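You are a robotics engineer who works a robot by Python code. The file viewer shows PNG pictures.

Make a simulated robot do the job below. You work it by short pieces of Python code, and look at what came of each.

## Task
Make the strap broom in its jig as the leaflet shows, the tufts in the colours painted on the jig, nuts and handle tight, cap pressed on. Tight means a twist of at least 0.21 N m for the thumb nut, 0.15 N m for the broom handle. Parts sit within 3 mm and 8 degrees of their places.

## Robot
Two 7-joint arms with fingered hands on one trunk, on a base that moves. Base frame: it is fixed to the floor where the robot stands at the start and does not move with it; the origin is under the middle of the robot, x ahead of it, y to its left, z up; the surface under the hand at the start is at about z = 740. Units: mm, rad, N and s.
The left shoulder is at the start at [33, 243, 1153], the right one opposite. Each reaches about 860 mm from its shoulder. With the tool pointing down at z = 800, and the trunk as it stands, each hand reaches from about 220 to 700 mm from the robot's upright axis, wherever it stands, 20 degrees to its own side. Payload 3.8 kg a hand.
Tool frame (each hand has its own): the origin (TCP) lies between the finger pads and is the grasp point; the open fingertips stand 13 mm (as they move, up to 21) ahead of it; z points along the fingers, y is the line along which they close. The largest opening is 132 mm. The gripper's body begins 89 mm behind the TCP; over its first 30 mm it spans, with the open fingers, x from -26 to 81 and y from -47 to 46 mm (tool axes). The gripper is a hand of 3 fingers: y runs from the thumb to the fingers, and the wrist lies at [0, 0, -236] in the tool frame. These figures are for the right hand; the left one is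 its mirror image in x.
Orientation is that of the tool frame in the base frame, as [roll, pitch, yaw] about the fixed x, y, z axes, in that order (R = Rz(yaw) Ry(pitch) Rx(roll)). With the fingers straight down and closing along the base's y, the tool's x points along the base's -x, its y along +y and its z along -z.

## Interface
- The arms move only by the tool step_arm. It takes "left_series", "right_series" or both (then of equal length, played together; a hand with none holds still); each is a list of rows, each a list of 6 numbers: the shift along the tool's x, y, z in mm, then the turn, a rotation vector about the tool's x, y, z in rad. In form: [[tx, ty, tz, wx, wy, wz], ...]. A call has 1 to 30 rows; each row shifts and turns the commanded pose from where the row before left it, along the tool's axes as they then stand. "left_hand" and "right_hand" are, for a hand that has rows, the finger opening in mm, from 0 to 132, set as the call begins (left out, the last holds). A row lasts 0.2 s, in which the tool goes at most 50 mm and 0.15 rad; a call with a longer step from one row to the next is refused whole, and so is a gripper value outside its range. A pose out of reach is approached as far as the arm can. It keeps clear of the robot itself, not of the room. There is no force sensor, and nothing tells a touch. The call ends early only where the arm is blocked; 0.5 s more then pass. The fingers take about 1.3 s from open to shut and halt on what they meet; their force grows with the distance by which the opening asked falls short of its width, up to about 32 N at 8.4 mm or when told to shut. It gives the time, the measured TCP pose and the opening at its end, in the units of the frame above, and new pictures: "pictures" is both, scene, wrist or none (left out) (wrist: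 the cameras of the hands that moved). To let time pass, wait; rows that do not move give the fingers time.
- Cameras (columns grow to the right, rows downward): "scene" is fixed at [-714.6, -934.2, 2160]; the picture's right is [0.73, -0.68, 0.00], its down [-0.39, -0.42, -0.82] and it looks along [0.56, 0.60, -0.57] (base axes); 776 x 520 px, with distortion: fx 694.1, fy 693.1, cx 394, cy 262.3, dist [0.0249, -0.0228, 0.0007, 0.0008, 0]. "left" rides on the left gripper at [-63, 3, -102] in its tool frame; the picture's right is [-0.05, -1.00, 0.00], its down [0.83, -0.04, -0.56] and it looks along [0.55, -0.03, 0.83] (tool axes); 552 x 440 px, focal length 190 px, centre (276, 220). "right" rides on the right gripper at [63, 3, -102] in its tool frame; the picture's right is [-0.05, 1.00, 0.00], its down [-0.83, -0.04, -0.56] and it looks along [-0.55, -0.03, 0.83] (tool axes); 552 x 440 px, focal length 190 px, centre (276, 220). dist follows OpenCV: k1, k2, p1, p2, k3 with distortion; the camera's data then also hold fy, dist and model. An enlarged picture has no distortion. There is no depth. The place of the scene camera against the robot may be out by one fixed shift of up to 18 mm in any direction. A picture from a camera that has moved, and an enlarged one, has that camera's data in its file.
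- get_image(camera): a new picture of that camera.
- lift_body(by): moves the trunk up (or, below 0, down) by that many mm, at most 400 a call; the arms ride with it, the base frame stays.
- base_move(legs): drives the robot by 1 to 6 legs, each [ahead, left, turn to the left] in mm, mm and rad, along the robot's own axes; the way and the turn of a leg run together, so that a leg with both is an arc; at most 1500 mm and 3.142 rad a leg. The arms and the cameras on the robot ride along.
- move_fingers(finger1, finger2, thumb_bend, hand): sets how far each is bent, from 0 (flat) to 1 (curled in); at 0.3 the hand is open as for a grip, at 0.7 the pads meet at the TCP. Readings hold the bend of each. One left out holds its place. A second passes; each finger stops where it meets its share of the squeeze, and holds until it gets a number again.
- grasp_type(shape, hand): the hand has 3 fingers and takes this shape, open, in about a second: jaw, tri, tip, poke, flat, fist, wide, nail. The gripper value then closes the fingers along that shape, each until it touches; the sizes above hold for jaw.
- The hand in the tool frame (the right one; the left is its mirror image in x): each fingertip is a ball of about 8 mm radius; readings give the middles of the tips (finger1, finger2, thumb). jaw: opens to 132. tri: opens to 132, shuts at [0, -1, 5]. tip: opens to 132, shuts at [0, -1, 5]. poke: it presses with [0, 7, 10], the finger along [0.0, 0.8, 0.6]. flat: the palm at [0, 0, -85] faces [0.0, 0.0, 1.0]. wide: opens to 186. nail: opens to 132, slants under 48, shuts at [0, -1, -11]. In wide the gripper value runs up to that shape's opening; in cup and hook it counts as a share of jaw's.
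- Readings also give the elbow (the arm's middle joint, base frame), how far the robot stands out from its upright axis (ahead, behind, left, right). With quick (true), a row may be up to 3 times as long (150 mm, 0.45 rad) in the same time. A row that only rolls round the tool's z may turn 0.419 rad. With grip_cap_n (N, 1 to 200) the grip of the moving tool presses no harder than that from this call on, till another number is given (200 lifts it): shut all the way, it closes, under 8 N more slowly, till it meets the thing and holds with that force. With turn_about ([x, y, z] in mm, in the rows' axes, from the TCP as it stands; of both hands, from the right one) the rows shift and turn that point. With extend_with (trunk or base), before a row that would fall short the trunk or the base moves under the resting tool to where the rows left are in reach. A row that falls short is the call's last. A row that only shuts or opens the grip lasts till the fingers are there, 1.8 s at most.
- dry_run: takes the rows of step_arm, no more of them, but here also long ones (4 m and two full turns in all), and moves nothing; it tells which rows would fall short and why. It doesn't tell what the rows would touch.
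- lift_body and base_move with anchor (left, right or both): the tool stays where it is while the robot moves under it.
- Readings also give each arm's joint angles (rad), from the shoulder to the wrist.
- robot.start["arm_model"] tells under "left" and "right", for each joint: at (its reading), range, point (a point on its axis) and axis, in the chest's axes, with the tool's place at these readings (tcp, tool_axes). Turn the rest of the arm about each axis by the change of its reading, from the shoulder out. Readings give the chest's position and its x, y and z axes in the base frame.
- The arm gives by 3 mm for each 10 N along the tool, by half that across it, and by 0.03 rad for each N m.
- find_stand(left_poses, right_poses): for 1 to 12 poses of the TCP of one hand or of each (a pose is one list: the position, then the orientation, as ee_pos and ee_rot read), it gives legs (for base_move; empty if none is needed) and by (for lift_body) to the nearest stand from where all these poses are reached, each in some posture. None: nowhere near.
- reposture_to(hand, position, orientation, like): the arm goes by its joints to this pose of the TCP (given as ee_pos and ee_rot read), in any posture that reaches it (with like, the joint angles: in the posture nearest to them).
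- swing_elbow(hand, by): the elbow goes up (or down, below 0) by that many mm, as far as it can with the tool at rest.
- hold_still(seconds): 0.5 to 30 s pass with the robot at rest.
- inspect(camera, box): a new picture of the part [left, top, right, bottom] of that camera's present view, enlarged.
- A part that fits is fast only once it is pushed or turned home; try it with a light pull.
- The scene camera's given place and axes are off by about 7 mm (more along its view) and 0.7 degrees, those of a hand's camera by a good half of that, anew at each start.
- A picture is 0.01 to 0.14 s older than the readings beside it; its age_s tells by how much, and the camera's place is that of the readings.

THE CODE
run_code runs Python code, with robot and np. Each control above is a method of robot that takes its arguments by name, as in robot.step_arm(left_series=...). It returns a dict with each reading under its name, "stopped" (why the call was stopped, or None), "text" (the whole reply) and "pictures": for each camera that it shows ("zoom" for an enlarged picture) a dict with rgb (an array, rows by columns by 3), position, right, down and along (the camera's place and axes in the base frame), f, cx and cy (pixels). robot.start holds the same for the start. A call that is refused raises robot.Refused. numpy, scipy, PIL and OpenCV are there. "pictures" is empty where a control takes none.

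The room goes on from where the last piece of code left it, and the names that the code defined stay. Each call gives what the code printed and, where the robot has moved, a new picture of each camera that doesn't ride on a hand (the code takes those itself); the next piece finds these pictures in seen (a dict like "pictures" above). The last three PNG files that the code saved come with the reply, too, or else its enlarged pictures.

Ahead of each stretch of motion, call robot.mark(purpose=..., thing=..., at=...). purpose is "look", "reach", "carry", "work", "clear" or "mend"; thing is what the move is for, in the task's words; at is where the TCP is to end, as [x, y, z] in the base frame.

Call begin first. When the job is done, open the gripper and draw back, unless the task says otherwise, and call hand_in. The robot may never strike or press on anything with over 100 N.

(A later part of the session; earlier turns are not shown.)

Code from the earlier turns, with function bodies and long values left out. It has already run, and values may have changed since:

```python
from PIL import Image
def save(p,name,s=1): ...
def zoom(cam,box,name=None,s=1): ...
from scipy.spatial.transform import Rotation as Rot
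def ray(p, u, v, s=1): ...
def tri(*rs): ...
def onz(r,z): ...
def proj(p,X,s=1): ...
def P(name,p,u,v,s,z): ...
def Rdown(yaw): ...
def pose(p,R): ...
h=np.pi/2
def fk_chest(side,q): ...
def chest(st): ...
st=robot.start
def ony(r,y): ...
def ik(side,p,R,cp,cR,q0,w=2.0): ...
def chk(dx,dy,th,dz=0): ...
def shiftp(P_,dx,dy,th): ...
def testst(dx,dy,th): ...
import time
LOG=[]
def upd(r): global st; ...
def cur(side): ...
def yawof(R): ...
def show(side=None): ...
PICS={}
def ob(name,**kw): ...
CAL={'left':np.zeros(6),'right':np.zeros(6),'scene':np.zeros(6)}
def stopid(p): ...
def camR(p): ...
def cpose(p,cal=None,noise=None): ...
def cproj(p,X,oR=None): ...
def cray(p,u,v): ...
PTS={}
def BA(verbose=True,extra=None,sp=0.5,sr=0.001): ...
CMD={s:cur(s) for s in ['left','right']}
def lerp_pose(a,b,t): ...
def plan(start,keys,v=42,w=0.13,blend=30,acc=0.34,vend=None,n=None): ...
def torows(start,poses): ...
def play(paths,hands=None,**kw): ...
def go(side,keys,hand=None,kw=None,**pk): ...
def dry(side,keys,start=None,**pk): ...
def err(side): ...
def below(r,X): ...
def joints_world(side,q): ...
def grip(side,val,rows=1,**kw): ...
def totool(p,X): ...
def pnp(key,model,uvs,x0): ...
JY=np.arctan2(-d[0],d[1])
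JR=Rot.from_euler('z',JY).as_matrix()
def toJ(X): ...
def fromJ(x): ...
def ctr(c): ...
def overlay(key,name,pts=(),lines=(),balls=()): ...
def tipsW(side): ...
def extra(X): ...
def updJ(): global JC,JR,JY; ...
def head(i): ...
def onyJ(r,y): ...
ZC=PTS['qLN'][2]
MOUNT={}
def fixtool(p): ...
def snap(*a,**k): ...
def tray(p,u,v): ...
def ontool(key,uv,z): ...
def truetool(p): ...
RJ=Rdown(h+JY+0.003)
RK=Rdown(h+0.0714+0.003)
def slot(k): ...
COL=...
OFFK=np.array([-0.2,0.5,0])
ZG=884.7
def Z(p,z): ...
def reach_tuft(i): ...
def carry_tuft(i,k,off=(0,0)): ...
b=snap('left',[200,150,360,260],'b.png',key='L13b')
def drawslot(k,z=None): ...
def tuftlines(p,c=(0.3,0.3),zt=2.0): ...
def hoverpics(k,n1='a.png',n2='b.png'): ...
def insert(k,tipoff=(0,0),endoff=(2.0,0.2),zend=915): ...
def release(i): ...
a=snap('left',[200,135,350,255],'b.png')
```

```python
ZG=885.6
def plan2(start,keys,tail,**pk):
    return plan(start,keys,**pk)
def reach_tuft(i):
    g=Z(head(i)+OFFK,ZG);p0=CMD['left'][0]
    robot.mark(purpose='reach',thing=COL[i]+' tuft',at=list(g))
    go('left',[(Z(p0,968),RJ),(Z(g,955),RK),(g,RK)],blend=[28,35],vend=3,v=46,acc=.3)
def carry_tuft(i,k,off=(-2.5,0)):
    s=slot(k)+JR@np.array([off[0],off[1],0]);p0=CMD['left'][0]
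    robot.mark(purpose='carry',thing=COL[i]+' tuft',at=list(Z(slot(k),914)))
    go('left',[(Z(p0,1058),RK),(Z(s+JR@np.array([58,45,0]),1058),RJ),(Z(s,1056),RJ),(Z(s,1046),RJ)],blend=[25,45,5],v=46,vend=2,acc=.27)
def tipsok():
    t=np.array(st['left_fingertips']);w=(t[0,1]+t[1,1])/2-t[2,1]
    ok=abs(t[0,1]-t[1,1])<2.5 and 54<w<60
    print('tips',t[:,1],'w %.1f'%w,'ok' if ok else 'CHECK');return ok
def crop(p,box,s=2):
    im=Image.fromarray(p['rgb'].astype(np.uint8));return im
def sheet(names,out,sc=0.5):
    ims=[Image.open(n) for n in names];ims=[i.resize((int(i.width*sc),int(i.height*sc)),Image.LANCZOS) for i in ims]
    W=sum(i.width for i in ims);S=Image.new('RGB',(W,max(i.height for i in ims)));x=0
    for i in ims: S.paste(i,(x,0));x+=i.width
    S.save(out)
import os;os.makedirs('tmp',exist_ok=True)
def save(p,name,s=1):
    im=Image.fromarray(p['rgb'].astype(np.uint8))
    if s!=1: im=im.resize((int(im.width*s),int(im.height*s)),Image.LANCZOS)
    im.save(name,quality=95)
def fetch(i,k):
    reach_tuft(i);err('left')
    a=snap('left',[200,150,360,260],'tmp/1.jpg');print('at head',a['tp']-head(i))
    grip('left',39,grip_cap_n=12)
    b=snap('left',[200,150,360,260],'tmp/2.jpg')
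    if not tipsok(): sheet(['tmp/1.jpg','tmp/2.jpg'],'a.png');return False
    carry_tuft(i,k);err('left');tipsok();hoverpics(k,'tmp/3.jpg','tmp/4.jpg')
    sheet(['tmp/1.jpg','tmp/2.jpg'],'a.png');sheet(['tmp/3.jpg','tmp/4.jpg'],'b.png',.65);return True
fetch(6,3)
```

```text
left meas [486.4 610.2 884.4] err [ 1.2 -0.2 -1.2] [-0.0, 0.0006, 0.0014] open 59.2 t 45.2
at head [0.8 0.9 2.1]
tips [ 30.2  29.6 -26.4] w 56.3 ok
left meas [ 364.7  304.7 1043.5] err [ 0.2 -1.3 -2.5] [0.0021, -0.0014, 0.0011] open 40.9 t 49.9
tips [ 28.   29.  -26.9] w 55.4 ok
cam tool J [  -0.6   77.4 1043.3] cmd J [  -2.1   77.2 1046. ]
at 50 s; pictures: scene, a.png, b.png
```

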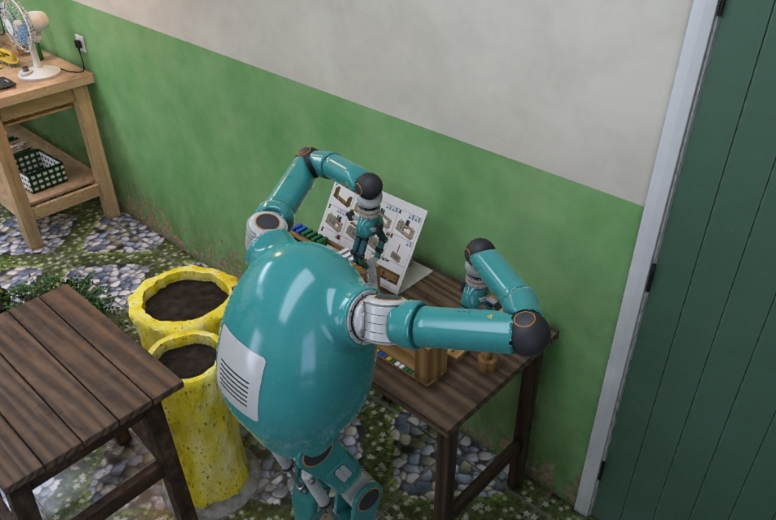

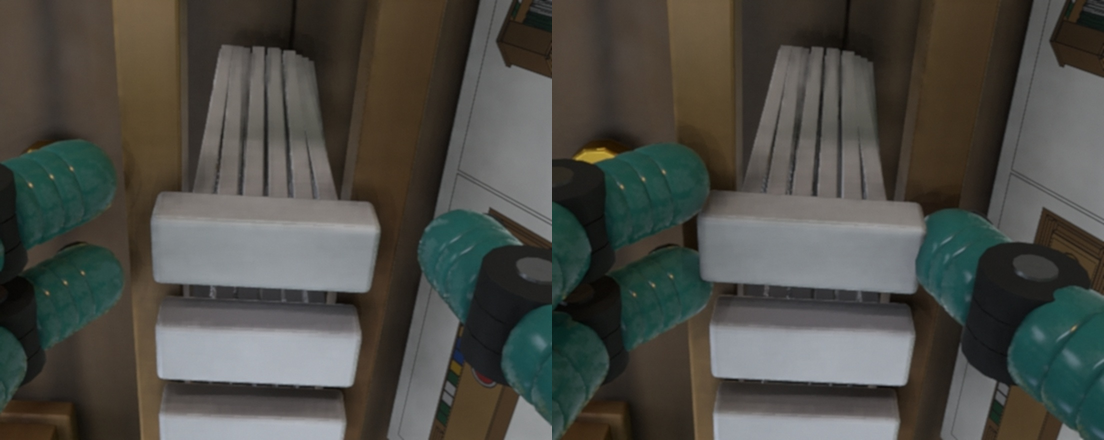

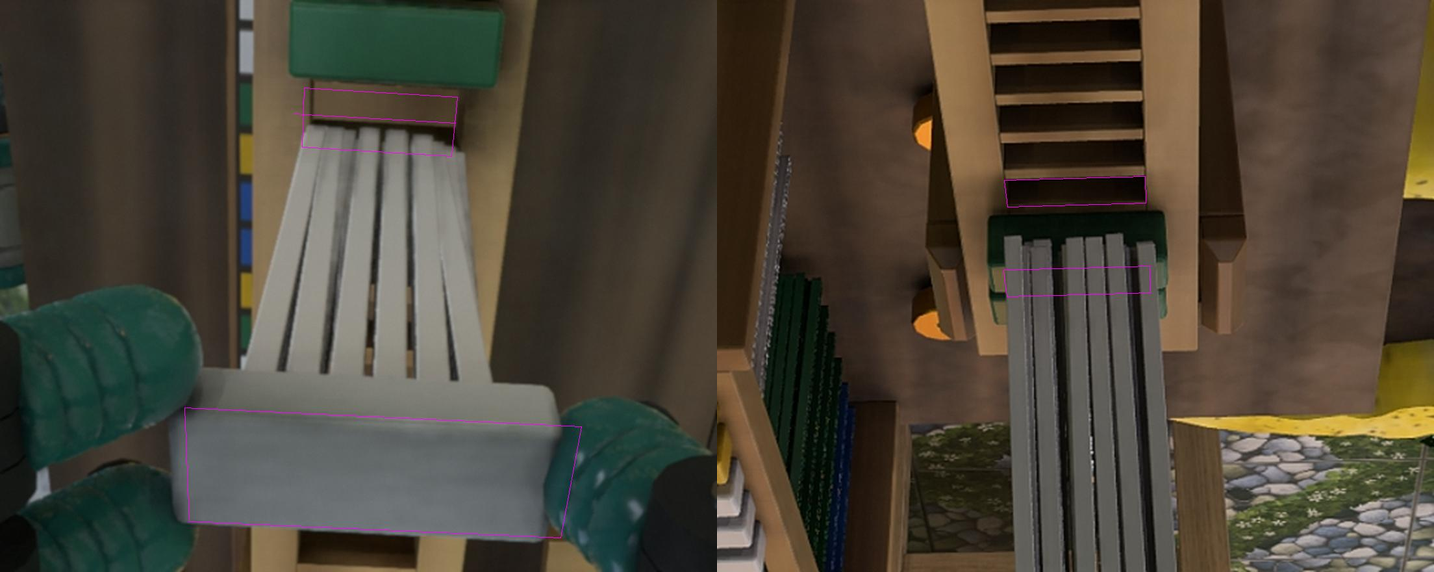

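```python
import cv2
def colmask(rgb,col):
    hsv=cv2.cvtColor(cv2.GaussianBlur(rgb.astype(np.uint8),(3,3),0),cv2.COLOR_RGB2HSV).astype(float);Hh=hsv[...,0]*2;S=hsv[...,1]/255;V=hsv[...,2]
    if col=='white': return (S<0.2)&(V>70)
    if col=='green': return (Hh>62)&(Hh<170)&(S>.2)
    if col=='blue': return (Hh>180)&(Hh<260)&(S>.2)
    if col=='yellow': return (Hh>40.5)&(Hh<62)&(S>.62)
def tproj(p,X):
    t,Rm=MOUNT[p['cam']];cal=CAL[p['cam']];return cproj(p,X,(t+Rm@cal[:3],Rm@Rot.from_rotvec(cal[3:]).as_matrix()))
def tipmeas(p,col,zt=137):
    m=colmask(p['rgb'],col).astype(np.float32);q=dict(p,s=1)
    xs=np.arange(-11,14,.2);ys=np.arange(-30,30,.2)
    G=np.stack(np.meshgrid(xs,ys,indexing='ij')+(np.full((len(xs),len(ys)),float(zt)),),-1);uv=tproj(q,G).astype(np.float32)
    M=cv2.remap(m,uv[...,0],uv[...,1],cv2.INTER_LINEAR)
    row=M[:,(ys>-9)&(ys<9)].mean(1)
    j=len(xs)-1
    while j>0 and row[j]>0.4: j-=1
    x0=xs[j]
    sel=(xs>x0+6)&(xs<x0+9);colm=M[sel].mean(0)>0.5;yy=ys[colm]
    return x0,(yy.min()+yy.max())/2,yy.max()-yy.min(),M
im=np.array(Image.open('tmp/1.jpg').resize((552,440),Image.LANCZOS));ref=dict(PICS['L13a'],rgb=im)
print('plumb',tipmeas(ref,'white')[:3],'head',np.mean([ontool(ref,uv,2.2) for uv in [(305,448),(758,468),(745,586),(312,566)]],0))
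print('now',tipmeas(PICS['Lh3'],'white')[:3]);print('tuft2',tipmeas(PICS['Lh2'],'green')[:3]);print('tuft1',tipmeas(PICS['L10a'],'green')[:3])
```

```text
plumb (np.float64(-4.000000000000025), np.float64(1.4999999999998863), np.float64(35.79999999999987)) head [1.8 1.3 2.2]
now (np.float64(-2.000000000000032), np.float64(-1.4000000000001016), np.float64(36.39999999999987))
tuft2 (np.float64(-5.200000000000021), np.float64(3.199999999999882), np.float64(49.599999999999824))
tuft1 (np.float64(-2.60000000000003), np.float64(-2.400000000000098), np.float64(35.99999999999987))
at 50 s; pictures: none, as the robot has not moved
```

```python
_cm=colmask
def colmask(rgb,col):
    if col!='green': return _cm(rgb,col)
    hsv=cv2.cvtColor(cv2.GaussianBlur(rgb.astype(np.uint8),(3,3),0),cv2.COLOR_RGB2HSV).astype(float);Hh=hsv[...,0]*2;S=hsv[...,1]/255
    return (Hh>62)&(Hh<150)&(S>.2)
print('tuft2',tipmeas(PICS['Lh2'],'green')[:3])
def place(i,k):
    p=PICS['Lh%d'%k];x0,yc,wd,_=tipmeas(p,COL[i]);tip=np.array([x0+5.3,yc-0.2,137])
    tp=0.6*p['tp']+0.4*cur('left')[0];tJ=toJ(tp+p['tR']@tip);sJ=toJ(slot(k));e=toJ(tp)-toJ(CMD['left'][0])
    d=(sJ-tJ)[:2];print('tip tool',tip,'width %.1f'%wd,'corr',d,'e',e)
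    assert 32<wd<40 and np.abs(d).max()<7
    insert(k,tipoff=d,endoff=(1.2-0.6*e[0],0.8-0.6*e[1]),zend=915.5);err('left')
    a=snap('left',[200,135,350,255],'tmp/5.jpg');print('end J',toJ(a['tp'])-sJ)
    assert a['tp'][2]<918
    release(i)
    snap('left',[200,135,350,255],'tmp/6.jpg');sheet(['tmp/5.jpg','tmp/6.jpg'],'c.png')
place(6,3)
fetch(5,4)
```

```text
tuft2 (np.float64(-5.200000000000021), np.float64(3.199999999999882), np.float64(49.599999999999824))
tip tool [  3.3  -1.6 137. ] width 36.4 corr [-0.2  3.5] e [ 0.9 -0.4 -2.6]
left meas [367.4 305.8 913. ] err [-0.2 -1.5 -2.5] [0.0019, 0.0007, 0.0011] open 40.9 t 51.7
end J [  1.7  -2.3 913.9]
left meas [488.3 582.9 885.1] err [ 1.3 -1.5 -0.5] [-0.0, 0.0006, 0.0014] open 59.6 t 55.5
at head [1.3 0.2 2.6]
tips [ 29.3  28.8 -26.6] w 55.7 ok
left meas [ 364.8  290.2 1045.7] err [-1.   1.1 -0.3] [-0.0001, 0.0016, 0.0021] open 39.7 t 60.5
tips [ 28.   28.1 -27.8] w 55.9 ok
cam tool J [  -2.3   62.  1045.1] cmd J [  -2.1   60.2 1046. ]
at 61 s; pictures: scene, c.png, a.png, b.png
```

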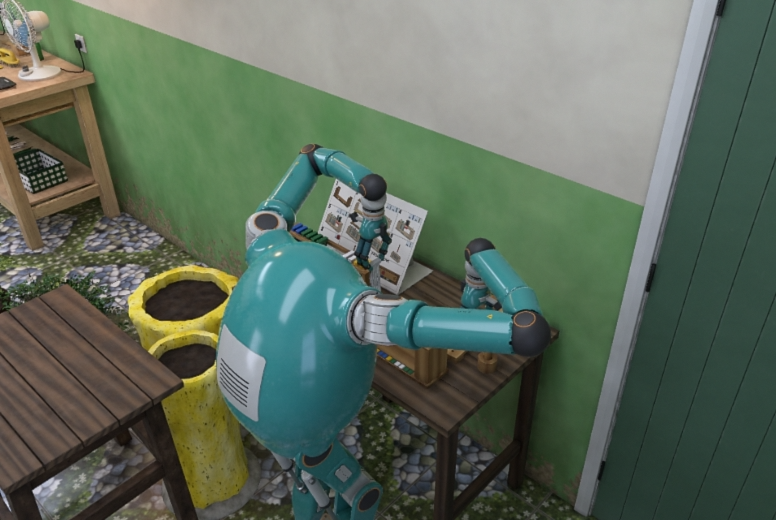

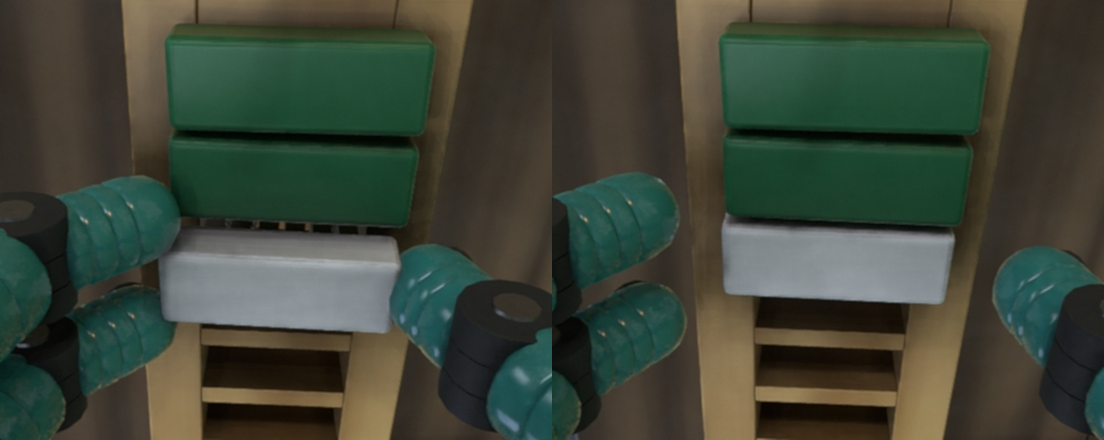

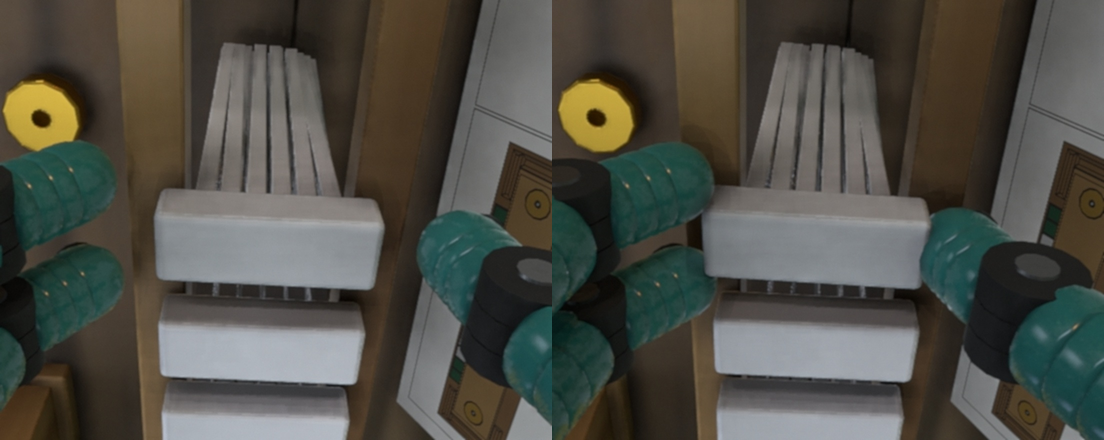

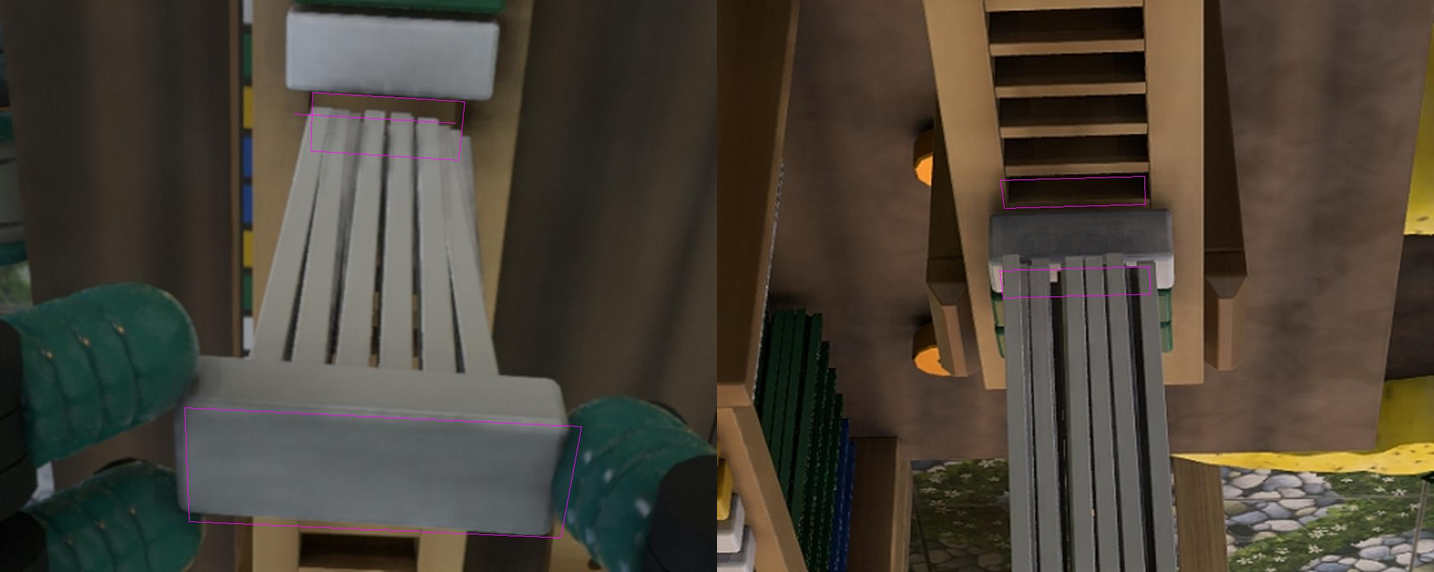

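```python
_tm=tipmeas
def tipmeas(p,col,zt=137):
    x0,_,_,M=_tm(p,col,zt);xs=np.arange(-11,14,.2);ys=np.arange(-30,30,.2)
    sel=(xs>x0+6)&(xs<x0+9);c=M[sel].mean(0)>0.5;idx=np.where(c)[0]
    runs=np.split(idx,np.where(np.diff(idx)>15)[0]+1);r=max(runs,key=len)
    return x0,(ys[r[0]]+ys[r[-1]])/2,ys[r[-1]]-ys[r[0]],M
print('tuft2',tipmeas(PICS['Lh2'],'green')[:3])
place(5,4)
OFFK=np.array([-0.6,0.6,0])
fetch(9,5)
```

```text
tuft2 (np.float64(-5.200000000000021), np.float64(-3.7000000000000917), np.float64(35.799999999999876))
tip tool [ -0.7  -2.4 137. ] width 36.4 corr [ 0.6 -2.2] e [-0.5  1.6 -0.6]
left meas [366.8 288.2 915.6] err [-2.9 -1.   0.1] [-0.0002, 0.0026, 0.0021] open 40.0 t 62.3
end J [ -0.5  -0.1 916.2]
left meas [479.7 686.8 886.2] err [ 0.4 -1.7  0.6] [-0.0001, 0.0016, 0.0024] open 59.6 t 66.8
at head [ 0.  -0.8  3.5]
tips [ 28.6  26.8 -27.7] w 55.4 ok
left meas [ 367.5  267.9 1045.4] err [ 0.5 -4.2 -0.6] [0.0, -0.0006, 0.0021] open 39.9 t 72.2
tips [ 28.6  28.1 -27.7] w 56.0 ok
cam tool J [  -0.5   39.  1045.2] cmd J [  -2.1   43.2 1046. ]
at 72 s; pictures: scene, c.png, a.png, b.png
```

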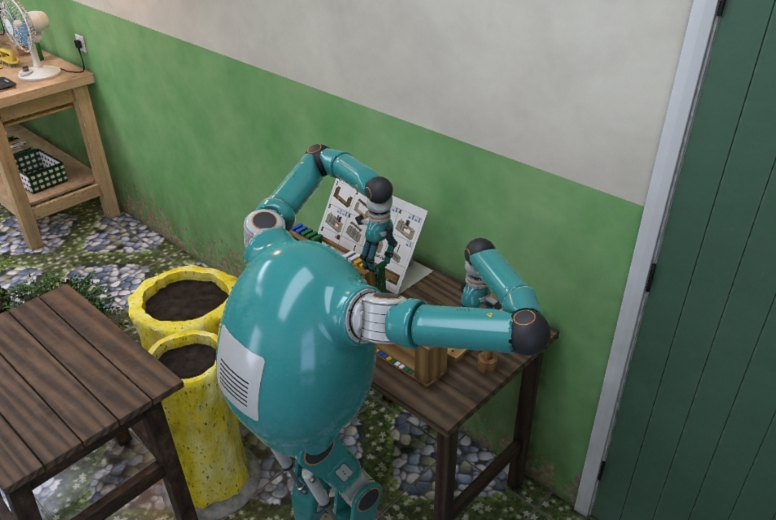

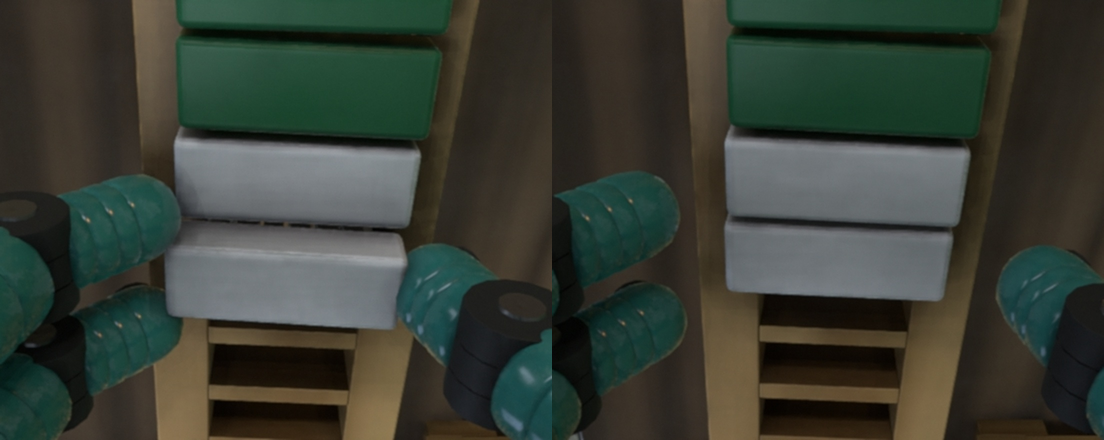

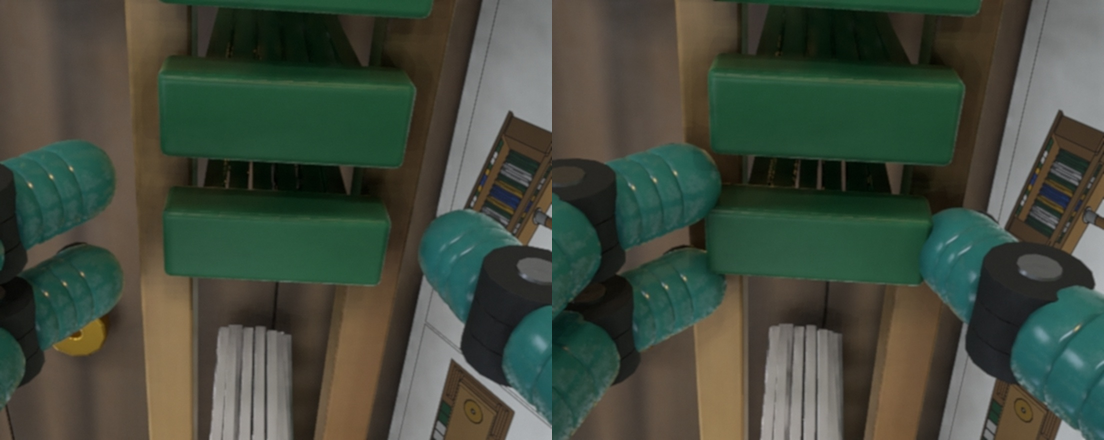

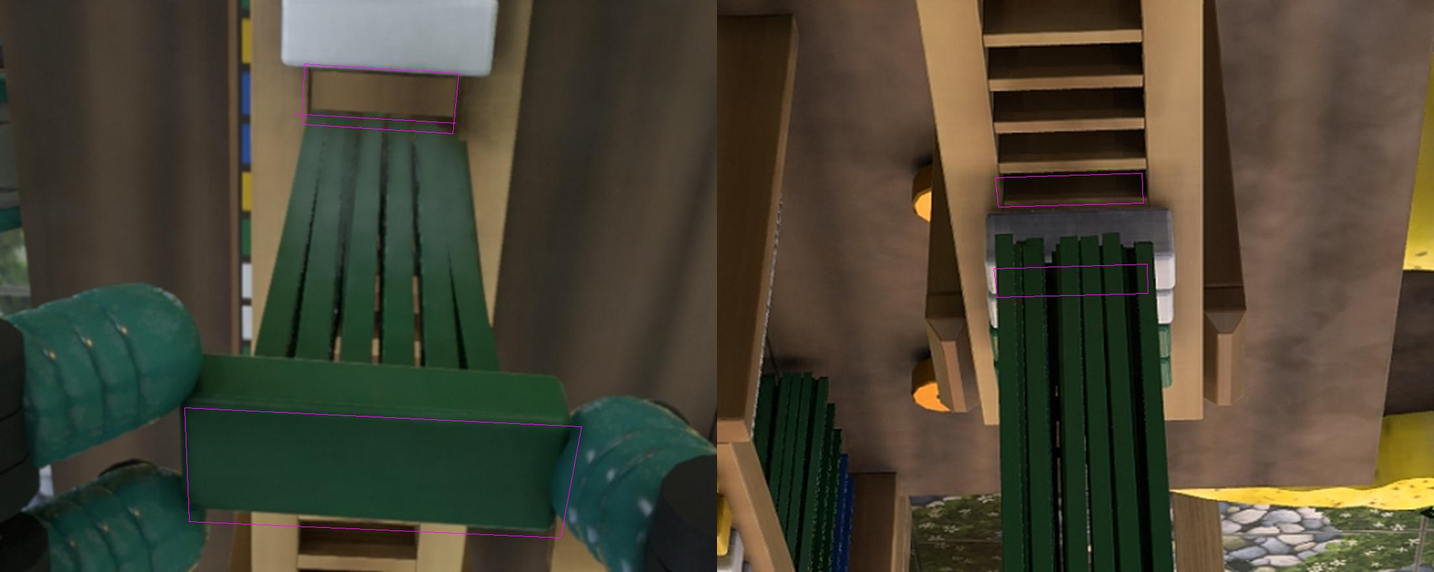

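```python
for l in LOG[-14:]:
    c,C=chest(l);p,R,_,_=fk_chest('left',l['left_joint angles'])
    print(l['t'],l['chest position'],np.round(C[:,2],4).tolist(),np.round(C[1,0],4),l['left_ee_pos'],'fk',c+C@p,'R',l['right_ee_pos'])
time.sleep(1.0)
r=robot.get_image(camera='left');print(r['text'][:300]);p=r['pictures']['left'];p['cam']='left';fixtool(p);print(toJ(p['tp']))
```

```text
42.1 [71.0, 203.7, 1158.0] [0.2496, 0.0, 0.9684] 0.0 [367.7, 322.6, 913.6] fk [368.1 324.1 913.1] R [387.1, -68.4, 1001.5]
45.2 [68.6, 203.1, 1161.4] [0.2371, 0.0, 0.9715] 0.0 [486.4, 610.2, 884.4] fk [486.3 609.7 884. ] R [387.0, -68.5, 1001.6]
46.6 [68.5, 203.0, 1161.4] [0.237, -0.0001, 0.9715] 0.0 [485.3, 610.2, 884.5] fk [486.8 609.2 885.1] R [386.9, -68.5, 1001.5]
49.9 [71.0, 204.2, 1156.6] [0.2516, 0.0, 0.9678] 0.0 [364.7, 304.7, 1043.5] fk [ 364.4  305.7 1042.9] R [387.1, -68.4, 1001.5]
51.7 [70.8, 204.6, 1161.0] [0.2462, 0.0001, 0.9692] 0.0 [367.4, 305.8, 913.0] fk [367.8 305.9 915.3] R [387.1, -68.3, 1001.6]
52.9 [70.8, 204.5, 1161.0] [0.2463, 0.0, 0.9692] 0.0 [367.2, 305.6, 913.1] fk [367.8 305.8 915.3] R [387.1, -68.4, 1001.5]
55.5 [71.3, 203.7, 1157.0] [0.2561, 0.0001, 0.9666] 0.0 [488.3, 582.9, 885.1] fk [487.  583.3 885.1] R [387.2, -68.4, 1001.7]
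57.0 [71.1, 203.6, 1157.0] [0.2559, 0.0, 0.9667] 0.0001 [487.4, 583.7, 886.0] fk [486.8 583.1 886.1] R [386.9, -68.4, 1001.5]
60.5 [70.7, 203.2, 1157.6] [0.2513, 0.0, 0.9679] 0.0 [364.8, 290.2, 1045.7] fk [ 364.9  289.6 1046.2] R [387.1, -68.5, 1001.6]
62.3 [70.7, 203.2, 1157.6] [0.2513, 0.0, 0.9679] 0.0 [366.8, 288.2, 915.6] fk [367.2 288.1 915.5] R [387.1, -68.4, 1001.6]
63.5 [70.7, 203.2, 1157.6] [0.2513, 0.0, 0.9679] 0.0 [367.0, 288.2, 916.1] fk [367.8 288.6 915.8] R [387.1, -68.4, 1001.5]
66.8 [67.8, 204.2, 1163.4] [0.2265, 0.0, 0.974] 0.0 [479.7, 686.8, 886.2] fk [480.8 687.1 885.5] R [386.9, -68.3, 1001.4]
68.3 [68.0, 204.2, 1163.4] [0.2266, 0.0, 0.974] 0.0 [478.3, 687.8, 885.6] fk [480.5 687.3 885.4] R [387.1, -68.5, 1001.4]
72.2 [67.2, 204.5, 1162.4] [0.2287, 0.0, 0.9735] 0.0 [367.5, 267.9, 1045.4] fk [ 367.1  268.9 1044.5] R [387.0, -68.4, 1001.5]
taken
[  -0.5   39.  1045.2]
at 72 s; pictures: none, as the robot has not moved
```

```python
def place(i,k):
    p=PICS['Lh%d'%k];sJ=toJ(slot(k))
    for it in range(3):
        x0,yc,wd,_=tipmeas(p,COL[i]);tip=np.array([x0+5.3,yc-0.2,137])
        tp=0.6*p['tp']+0.4*cur('left')[0];tJ=toJ(tp+p['tR']@tip);e=toJ(tp)-toJ(CMD['left'][0])
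        d=(sJ-tJ)[:2];print('tip tool',tip,'width %.1f'%wd,'corr',d,'e',e)
        assert 32<wd<40 and np.abs(d).max()<8
        if np.abs(d).max()<3: break
        a=CMD['left'][0]+JR@np.array([d[0],d[1],0]);z0=CMD['left'][0][2];z1=max(z0-8,1036)
        play({'left':[(Z(CMD['left'][0]*.4+a*.6,z0*.75+z1*.25),RJ),(Z(a,z0*.3+z1*.7),RJ),(Z(a,z1),RJ)]})
        p=snap('left',[215,135,335,231])
    p0=CMD['left'][0];a=p0+JR@np.array([d[0],d[1],0]);b=slot(k)+JR@np.array([1.0-0.6*e[0],0.6-0.6*e[1],0])
    go('left',[(Z(a,min(1037,p0[2]-3)),RJ),(Z(a,1022),RJ),(Z(b,915.5),RJ)],blend=[4,10],v=30,acc=.3,vend=7);err('left')
    a=snap('left',[200,135,350,255],'tmp/5.jpg');print('end J',toJ(a['tp'])-sJ)
    assert a['tp'][2]<919 and tipsok()
    release(i)
    snap('left',[200,135,350,255],'tmp/6.jpg');sheet(['tmp/5.jpg','tmp/6.jpg'],'c.png')
place(9,5)
fetch(2,6)
```

```text
tip tool [  0.5  -2.5 137. ] width 35.0 corr [-1.2  4.7] e [ 1.  -4.2 -0.7]
tip tool [ 12.3  -9.7 137. ] width 25.4 corr [-6.8  9.4] e [ 0.9 -1.5 -1.4]
Traceback (most recent call last):
  File "code47", line 19, in <module>
    place(9,5)
    ~~~~~^^^^^
  File "code47", line 8, in place
    assert 32<wd<40 and np.abs(d).max()<8
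           ^^^^^^^^^^^^^^^^^^^^^^^^^^^^^^
AssertionError
at 73 s; pictures: scene, 212_zoom.png
```

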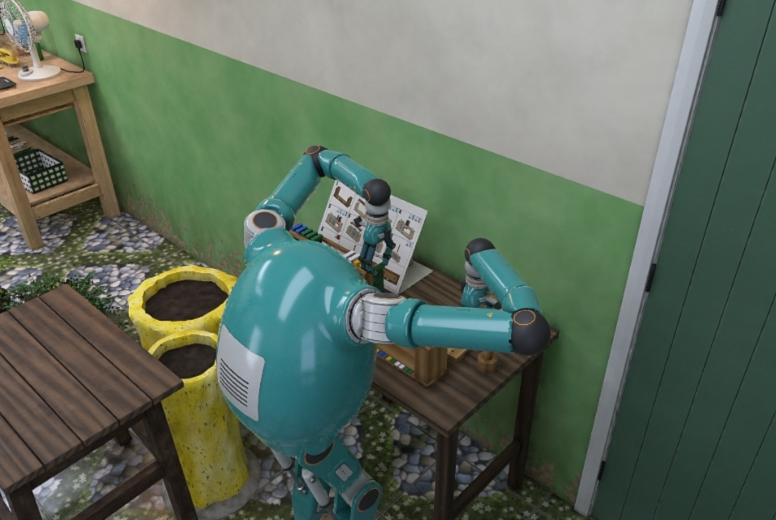

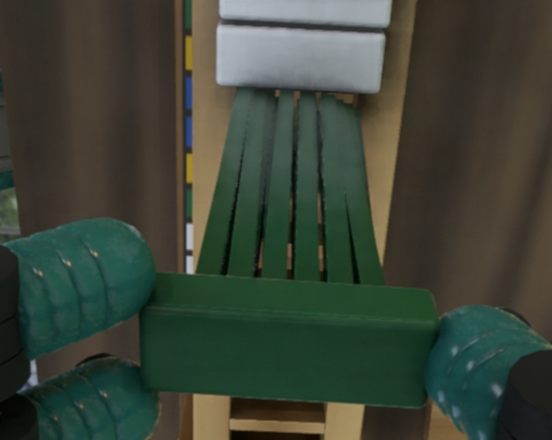

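```python
def colmask(rgb,col):
    if col!='green': return _cm(rgb,col)
    hsv=cv2.cvtColor(cv2.GaussianBlur(rgb.astype(np.uint8),(3,3),0),cv2.COLOR_RGB2HSV).astype(float);Hh=hsv[...,0]*2;S=hsv[...,1]/255
    return (Hh>62)&(Hh<185)&(S>.14)
print(tipmeas(PICS['Lh5'],'green')[:3])
snap('left',[215,135,335,231],key='Lh5');print(tipmeas(PICS['Lh5'],'green')[:3])
def place(i,k):
    p=PICS['Lh%d'%k];sJ=toJ(slot(k))
    x0,yc,wd,_=tipmeas(p,COL[i]);tip=np.array([x0+5.3,yc-0.2,137]);assert 32<wd<40,(x0,yc,wd)
    for it in range(3):
        tp=0.6*p['tp']+0.4*cur('left')[0];tJ=toJ(tp+p['tR']@tip);e=toJ(tp)-toJ(CMD['left'][0])
        # part of a large pose error fades with the next move
        ef=np.clip(e[:2],-1.5,1.5)+0.4*(e[:2]-np.clip(e[:2],-1.5,1.5))
        d=(sJ-tJ)[:2]+(e[:2]-ef);print('tip tool',tip,'width %.1f'%wd,'corr',d,'e',e)
        assert np.abs(d).max()<8
        if np.abs(d).max()<4 and np.abs(e[:2]).max()<3: break
        a=CMD['left'][0]+JR@np.array([d[0],d[1],0]);z0=CMD['left'][0][2];z1=max(z0-8,1036)
        play({'left':[(Z(CMD['left'][0]*.4+a*.6,z0*.75+z1*.25),RJ),(Z(a,z0*.3+z1*.7),RJ),(Z(a,z1),RJ)]})
        p=snap('left',[215,135,335,231])
    p0=CMD['left'][0];a=p0+JR@np.array([d[0],d[1],0]);b=slot(k)+JR@np.array([1.0-0.6*ef[0],0.6-0.6*ef[1],0])
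    go('left',[(Z(a,min(1037,p0[2]-3)),RJ),(Z(a,1022),RJ),(Z(b,915.5),RJ)],blend=[4,10],v=30,acc=.3 if p0[2]>1042 else .17,vend=7);err('left')
    a=snap('left',[200,135,350,255],'tmp/5.jpg');print('end J',toJ(a['tp'])-sJ)
    assert a['tp'][2]<919 and tipsok()
    release(i)
    snap('left',[200,135,350,255],'tmp/6.jpg');sheet(['tmp/5.jpg','tmp/6.jpg'],'c.png')
place(9,5)
fetch(2,6)
print(tipmeas(PICS['Lh6'],'yellow')[:3])
```

```text
(np.float64(-4.800000000000022), np.float64(-1.9000000000000998), np.float64(35.79999999999987))
(np.float64(-4.4000000000000234), np.float64(-1.9000000000001016), np.float64(36.19999999999987))
tip tool [  0.9  -2.1 137. ] width 36.2 corr [ 0.8 -2. ] e [ 0.9 -1.5 -1.4]
left meas [369.5 273.6 914.6] err [-0.3 -0.2 -0.9] [-0.0001, 0.0016, 0.0021] open 40.3 t 75.4
end J [  1.    0.9 914.7]
tips [ 28.6  28.1 -27.7] w 56.0 ok
left meas [494.  506.  885.2] err [ 1.9 -0.5 -0.4] [-0.0001, 0.0016, 0.0024] open 59.4 t 80.2
at head [-0.1 -0.3  3.2]
tips [ 30.   29.4 -26.8] w 56.5 ok
left meas [ 366.   252.1 1044.4] err [-2.2 -3.  -1.6] [-0.0001, 0.0016, 0.0021] open 39.9 t 84.7
tips [ 28.4  27.5 -28.8] w 56.8 ok
cam tool J [  -4.3   24.  1045.4] cmd J [  -2.1   26.2 1046. ]
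code43:20: RuntimeWarning: Mean of empty slice.
  sel=(xs>x0+6)&(xs<x0+9);colm=M[sel].mean(0)>0.5;yy=ys[colm]
numpy/_core/_methods.py:136: RuntimeWarning: invalid value encountered in divide
  ret = um.true_divide(
Traceback (most recent call last):
  File "code48", line 29, in <module>
    print(tipmeas(PICS['Lh6'],'yellow')[:3])
          ~~~~~~~^^^^^^^^^^^^^^^^^^^^^^
  File "code45", line 4, in tipmeas
    x0,_,_,M=_tm(p,col,zt);xs=np.arange(-11,14,.2);ys=np.arange(-30,30,.2)
             ~~~^^^^^^^^^^
  File "code43", line 21, in tipmeas
    return x0,(yy.min()+yy.max())/2,yy.max()-yy.min(),M
               ~~~~~~^^
ValueError: zero-size array to reduction operation minimum which has no identity
at 85 s; pictures: scene, c.png, a.png, b.png
```

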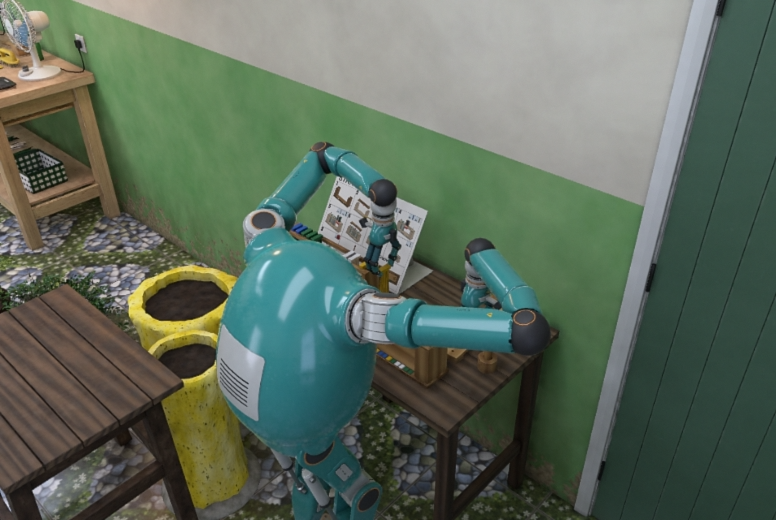

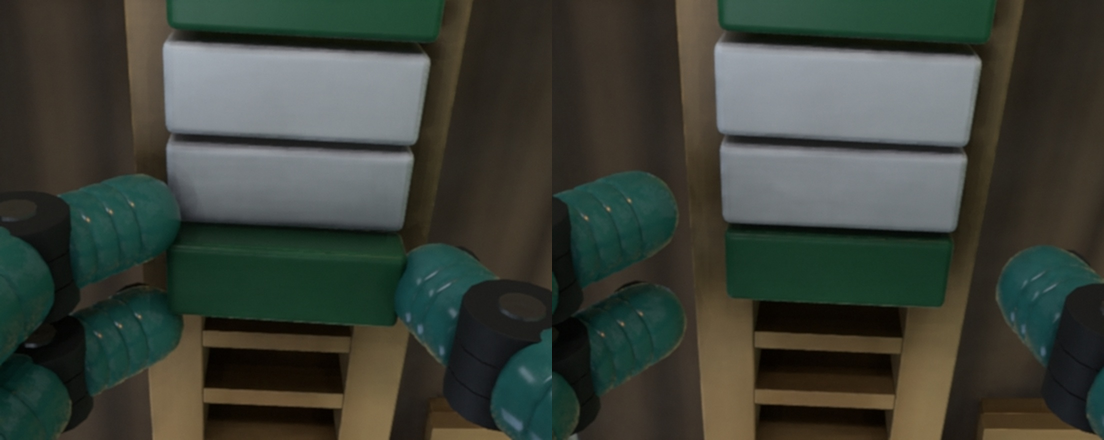

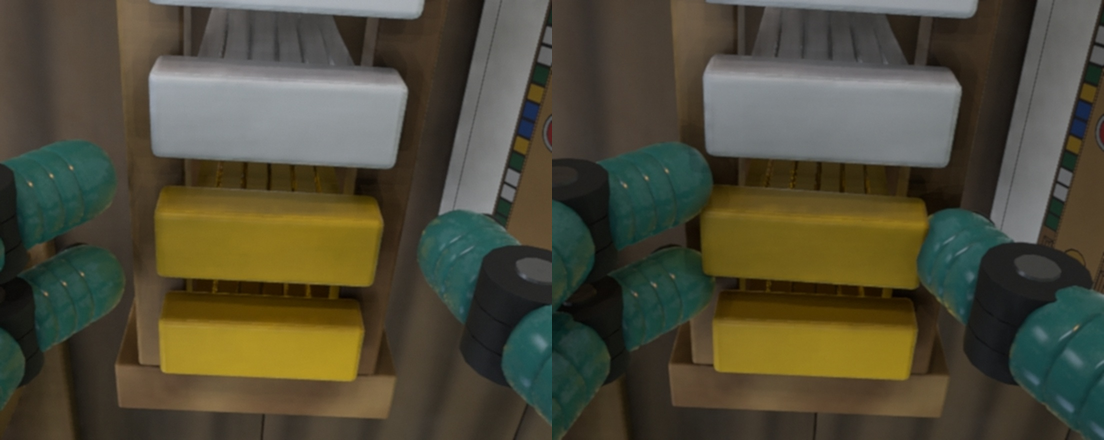

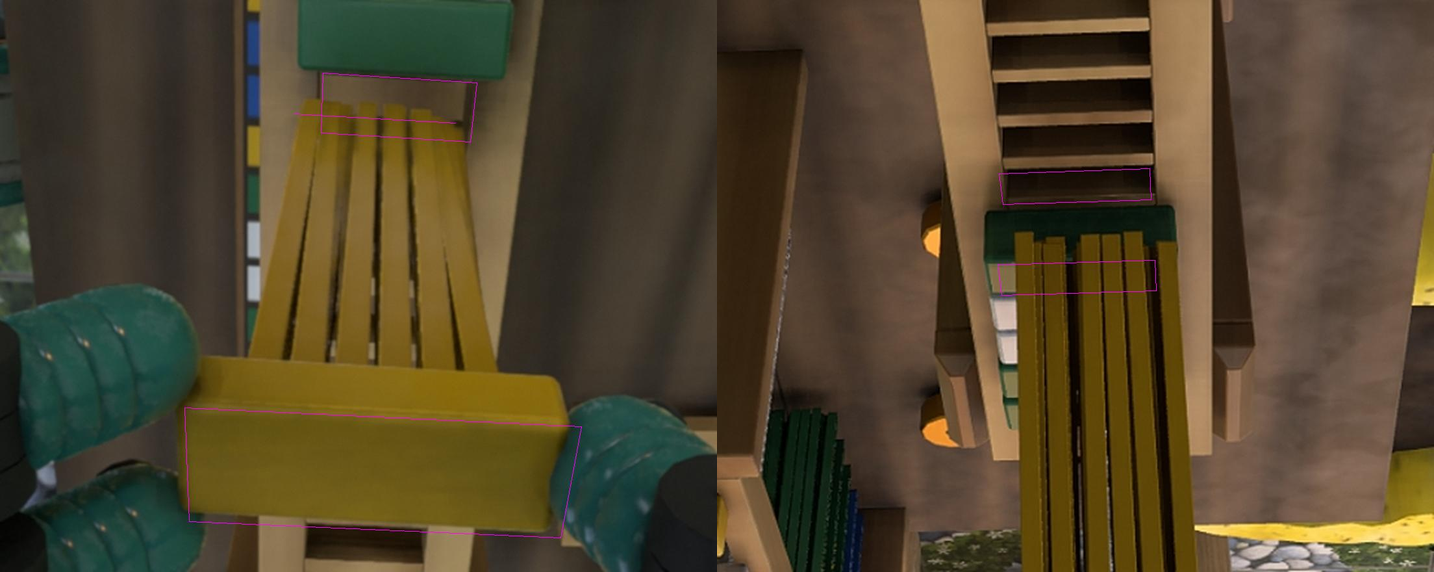

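```python
hsv=cv2.cvtColor(PICS['Lh6']['rgb'].astype(np.uint8),cv2.COLOR_RGB2HSV)
for uv in [(240,90),(300,95),(325,100),(350,120),(280,200),(290,70),(380,120),(210,120),(400,200)]: print(uv,hsv[uv[1],uv[0]]*[2,1,1])
_cm2=colmask
def colmask(rgb,col):
    if col!='yellow': return _cm2(rgb,col)
    hsv=cv2.cvtColor(cv2.GaussianBlur(rgb.astype(np.uint8),(3,3),0),cv2.COLOR_RGB2HSV).astype(float);Hh=hsv[...,0]*2;S=hsv[...,1]/255
    return (Hh>32)&(Hh<62)&(S>.62)
print(tipmeas(PICS['Lh6'],'yellow')[:3])
Image.fromarray((colmask(PICS['Lh6']['rgb'],'yellow')*255).astype(np.uint8)).save('a.png')
```

```text
(240, 90) [ 44 213 116]
(300, 95) [ 46 215 109]
(325, 100) [ 46 225 112]
(350, 120) [ 44 215 109]
(280, 200) [ 40 165 131]
(290, 70) [ 34 107  86]
(380, 120) [ 36 108 120]
(210, 120) [ 34  97 131]
(400, 200) [38 80 51]
Traceback (most recent call last):
  File "code49", line 9, in <module>
    print(tipmeas(PICS['Lh6'],'yellow')[:3])
          ~~~~~~~^^^^^^^^^^^^^^^^^^^^^^
  File "code45", line 4, in tipmeas
    x0,_,_,M=_tm(p,col,zt);xs=np.arange(-11,14,.2);ys=np.arange(-30,30,.2)
             ~~~^^^^^^^^^^
  File "code43", line 21, in tipmeas
    return x0,(yy.min()+yy.max())/2,yy.max()-yy.min(),M
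               ~~~~~~^^
ValueError: zero-size array to reduction operation minimum which has no identity
at 85 s; pictures: none, as the robot has not moved
```

```python
def colmask(rgb,col):
    if col!='yellow': return _cm2(rgb,col)
    hsv=cv2.cvtColor(cv2.GaussianBlur(rgb.astype(np.uint8),(3,3),0),cv2.COLOR_RGB2HSV).astype(float);Hh=hsv[...,0]*2;S=hsv[...,1]/255
    return (Hh>37)&(Hh<62)&(S>.52)
m=tipmeas(PICS['Lh6'],'yellow');print(m[:3])
assert -8.5<m[0]<-6 and -3<m[1]<0
place(2,6)
fetch(13,7)
print(tipmeas(PICS['Lh7'],'blue')[:3])
```

```text
(np.float64(-7.600000000000012), np.float64(-1.1000000000001027), np.float64(36.599999999999866))
tip tool [ -2.3  -1.3 137. ] width 36.6 corr [ 3.3 -0.2] e [-2.3 -2.5 -1. ]
left meas [372.2 255.6 913.3] err [-0.4 -1.6 -2.2] [-0.0002, 0.0026, 0.0021] open 39.9 t 86.5
end J [  1.8  -0.7 914.9]
tips [ 28.4  27.5 -28.8] w 56.8 ok
left meas [471.9 792.5 883.7] err [-0.1  0.  -1.9] [-0.0001, 0.0016, 0.0024] open 59.5 t 91.5
at head [ 1.2 -0.8  2.2]
tips [ 29.   28.5 -26.3] w 55.0 ok
left meas [ 366.7  237.  1047.9] err [-2.7 -1.2  1.9] [-0.0001, 0.0016, 0.0021] open 38.8 t 97.4
tips [ 28.   28.6 -27.1] w 55.4 ok
cam tool J [  -4.6    8.6 1047.3] cmd J [  -2.1    9.2 1046. ]
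(np.float64(0.1999999999999602), np.float64(-2.9000000000000945), np.float64(37.39999999999987))
at 97 s; pictures: scene, c.png, a.png, b.png
```

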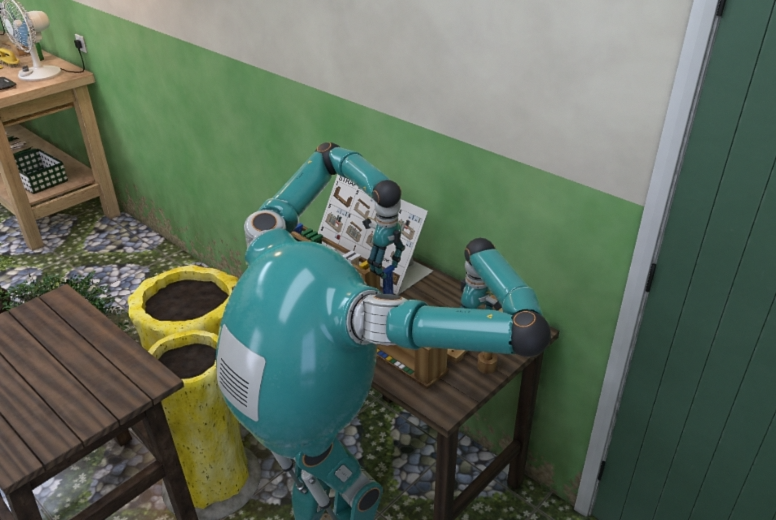

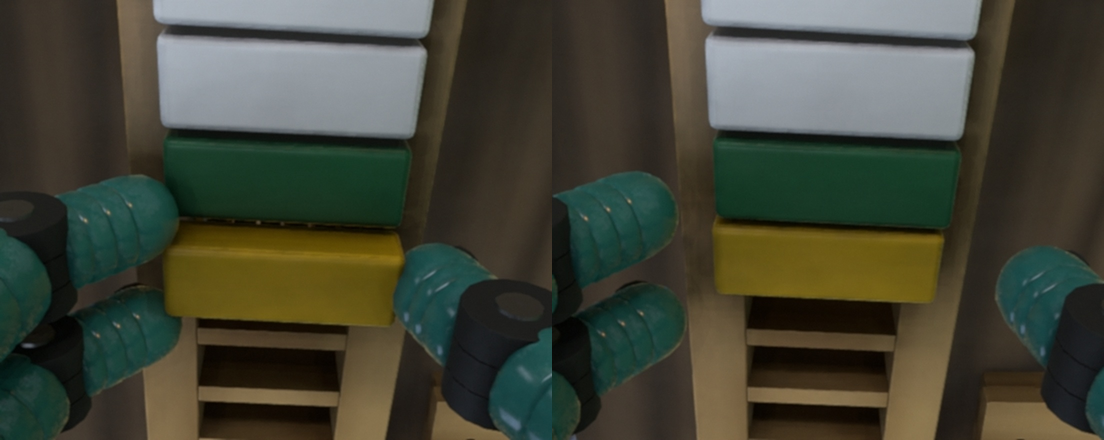

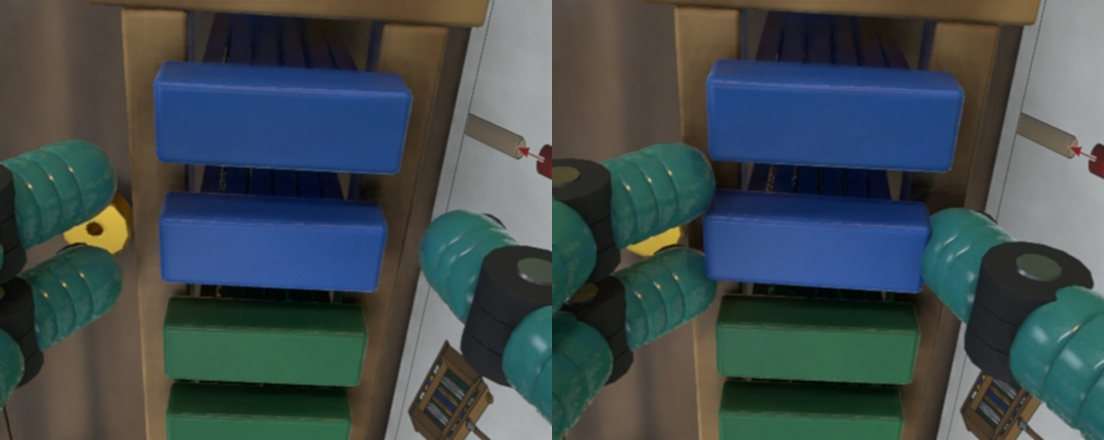

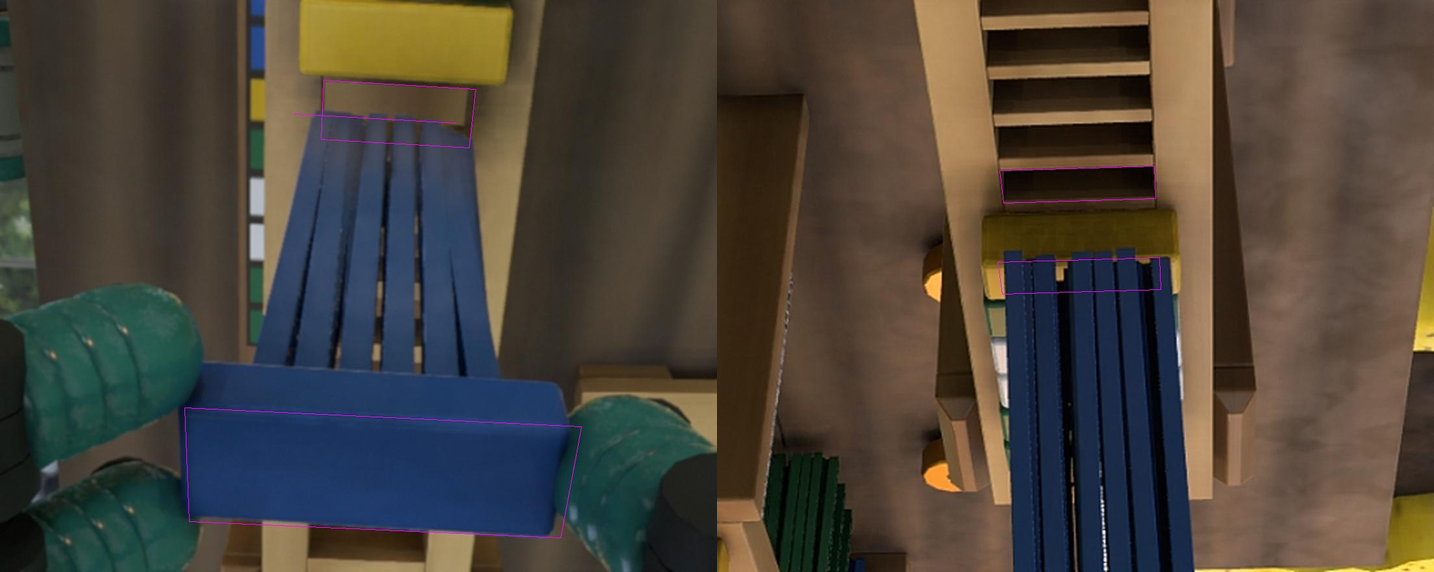

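```python
_cm3=colmask
def colmask(rgb,col):
    if col=='yellow': return _cm3(rgb,col)
    hsv=cv2.cvtColor(cv2.GaussianBlur(rgb.astype(np.uint8),(3,3),0),cv2.COLOR_RGB2HSV).astype(float);Hh=hsv[...,0]*2;S=hsv[...,1]/255
    return ~((Hh>12)&(Hh<56)&(S>.22))
for k,c in [(2,'green'),(3,'white'),(4,'white'),(5,'green'),(7,'blue')]: print(k,np.round(tipmeas(PICS['Lh%d'%k],c)[:3],1))
m=tipmeas(PICS['Lh7'],'blue');assert -5.5<m[0]<-3
place(13,7)
fetch(14,8)
print(tipmeas(PICS['Lh8'],'blue')[:3])
```

```text
2 [-5.2 -3.6 36. ]
3 [-2.4 -1.5 36.6]
4 [-6.  -2.2 36.4]
5 [-11.    1.4  27.6]
7 [-5.4 -3.  36.4]
tip tool [ -0.1  -3.2 137. ] width 36.4 corr [1.3 0.6] e [-2.6 -0.8  1.5]
left meas [372.6 237.4 916.7] err [-1.4 -2.2  1.2] [-0.0001, 0.0016, 0.0021] open 39.9 t 99.3
end J [  2.2  -0.2 917.4]
tips [ 28.   29.  -27.7] w 56.2 ok
left meas [469.3 818.3 885.7] err [-0.9 -0.2  0.1] [-0.0001, 0.0016, 0.0024] open 58.9 t 104.6
at head [-0.4 -0.4  3.1]
tips [ 33.5  26.9 -28.3] w 58.5 CHECK
Traceback (most recent call last):
  File "code51", line 11, in <module>
    print(tipmeas(PICS['Lh8'],'blue')[:3])
                  ~~~~^^^^^^^
KeyError: 'Lh8'
at 106 s; pictures: scene, c.png, a.png
```

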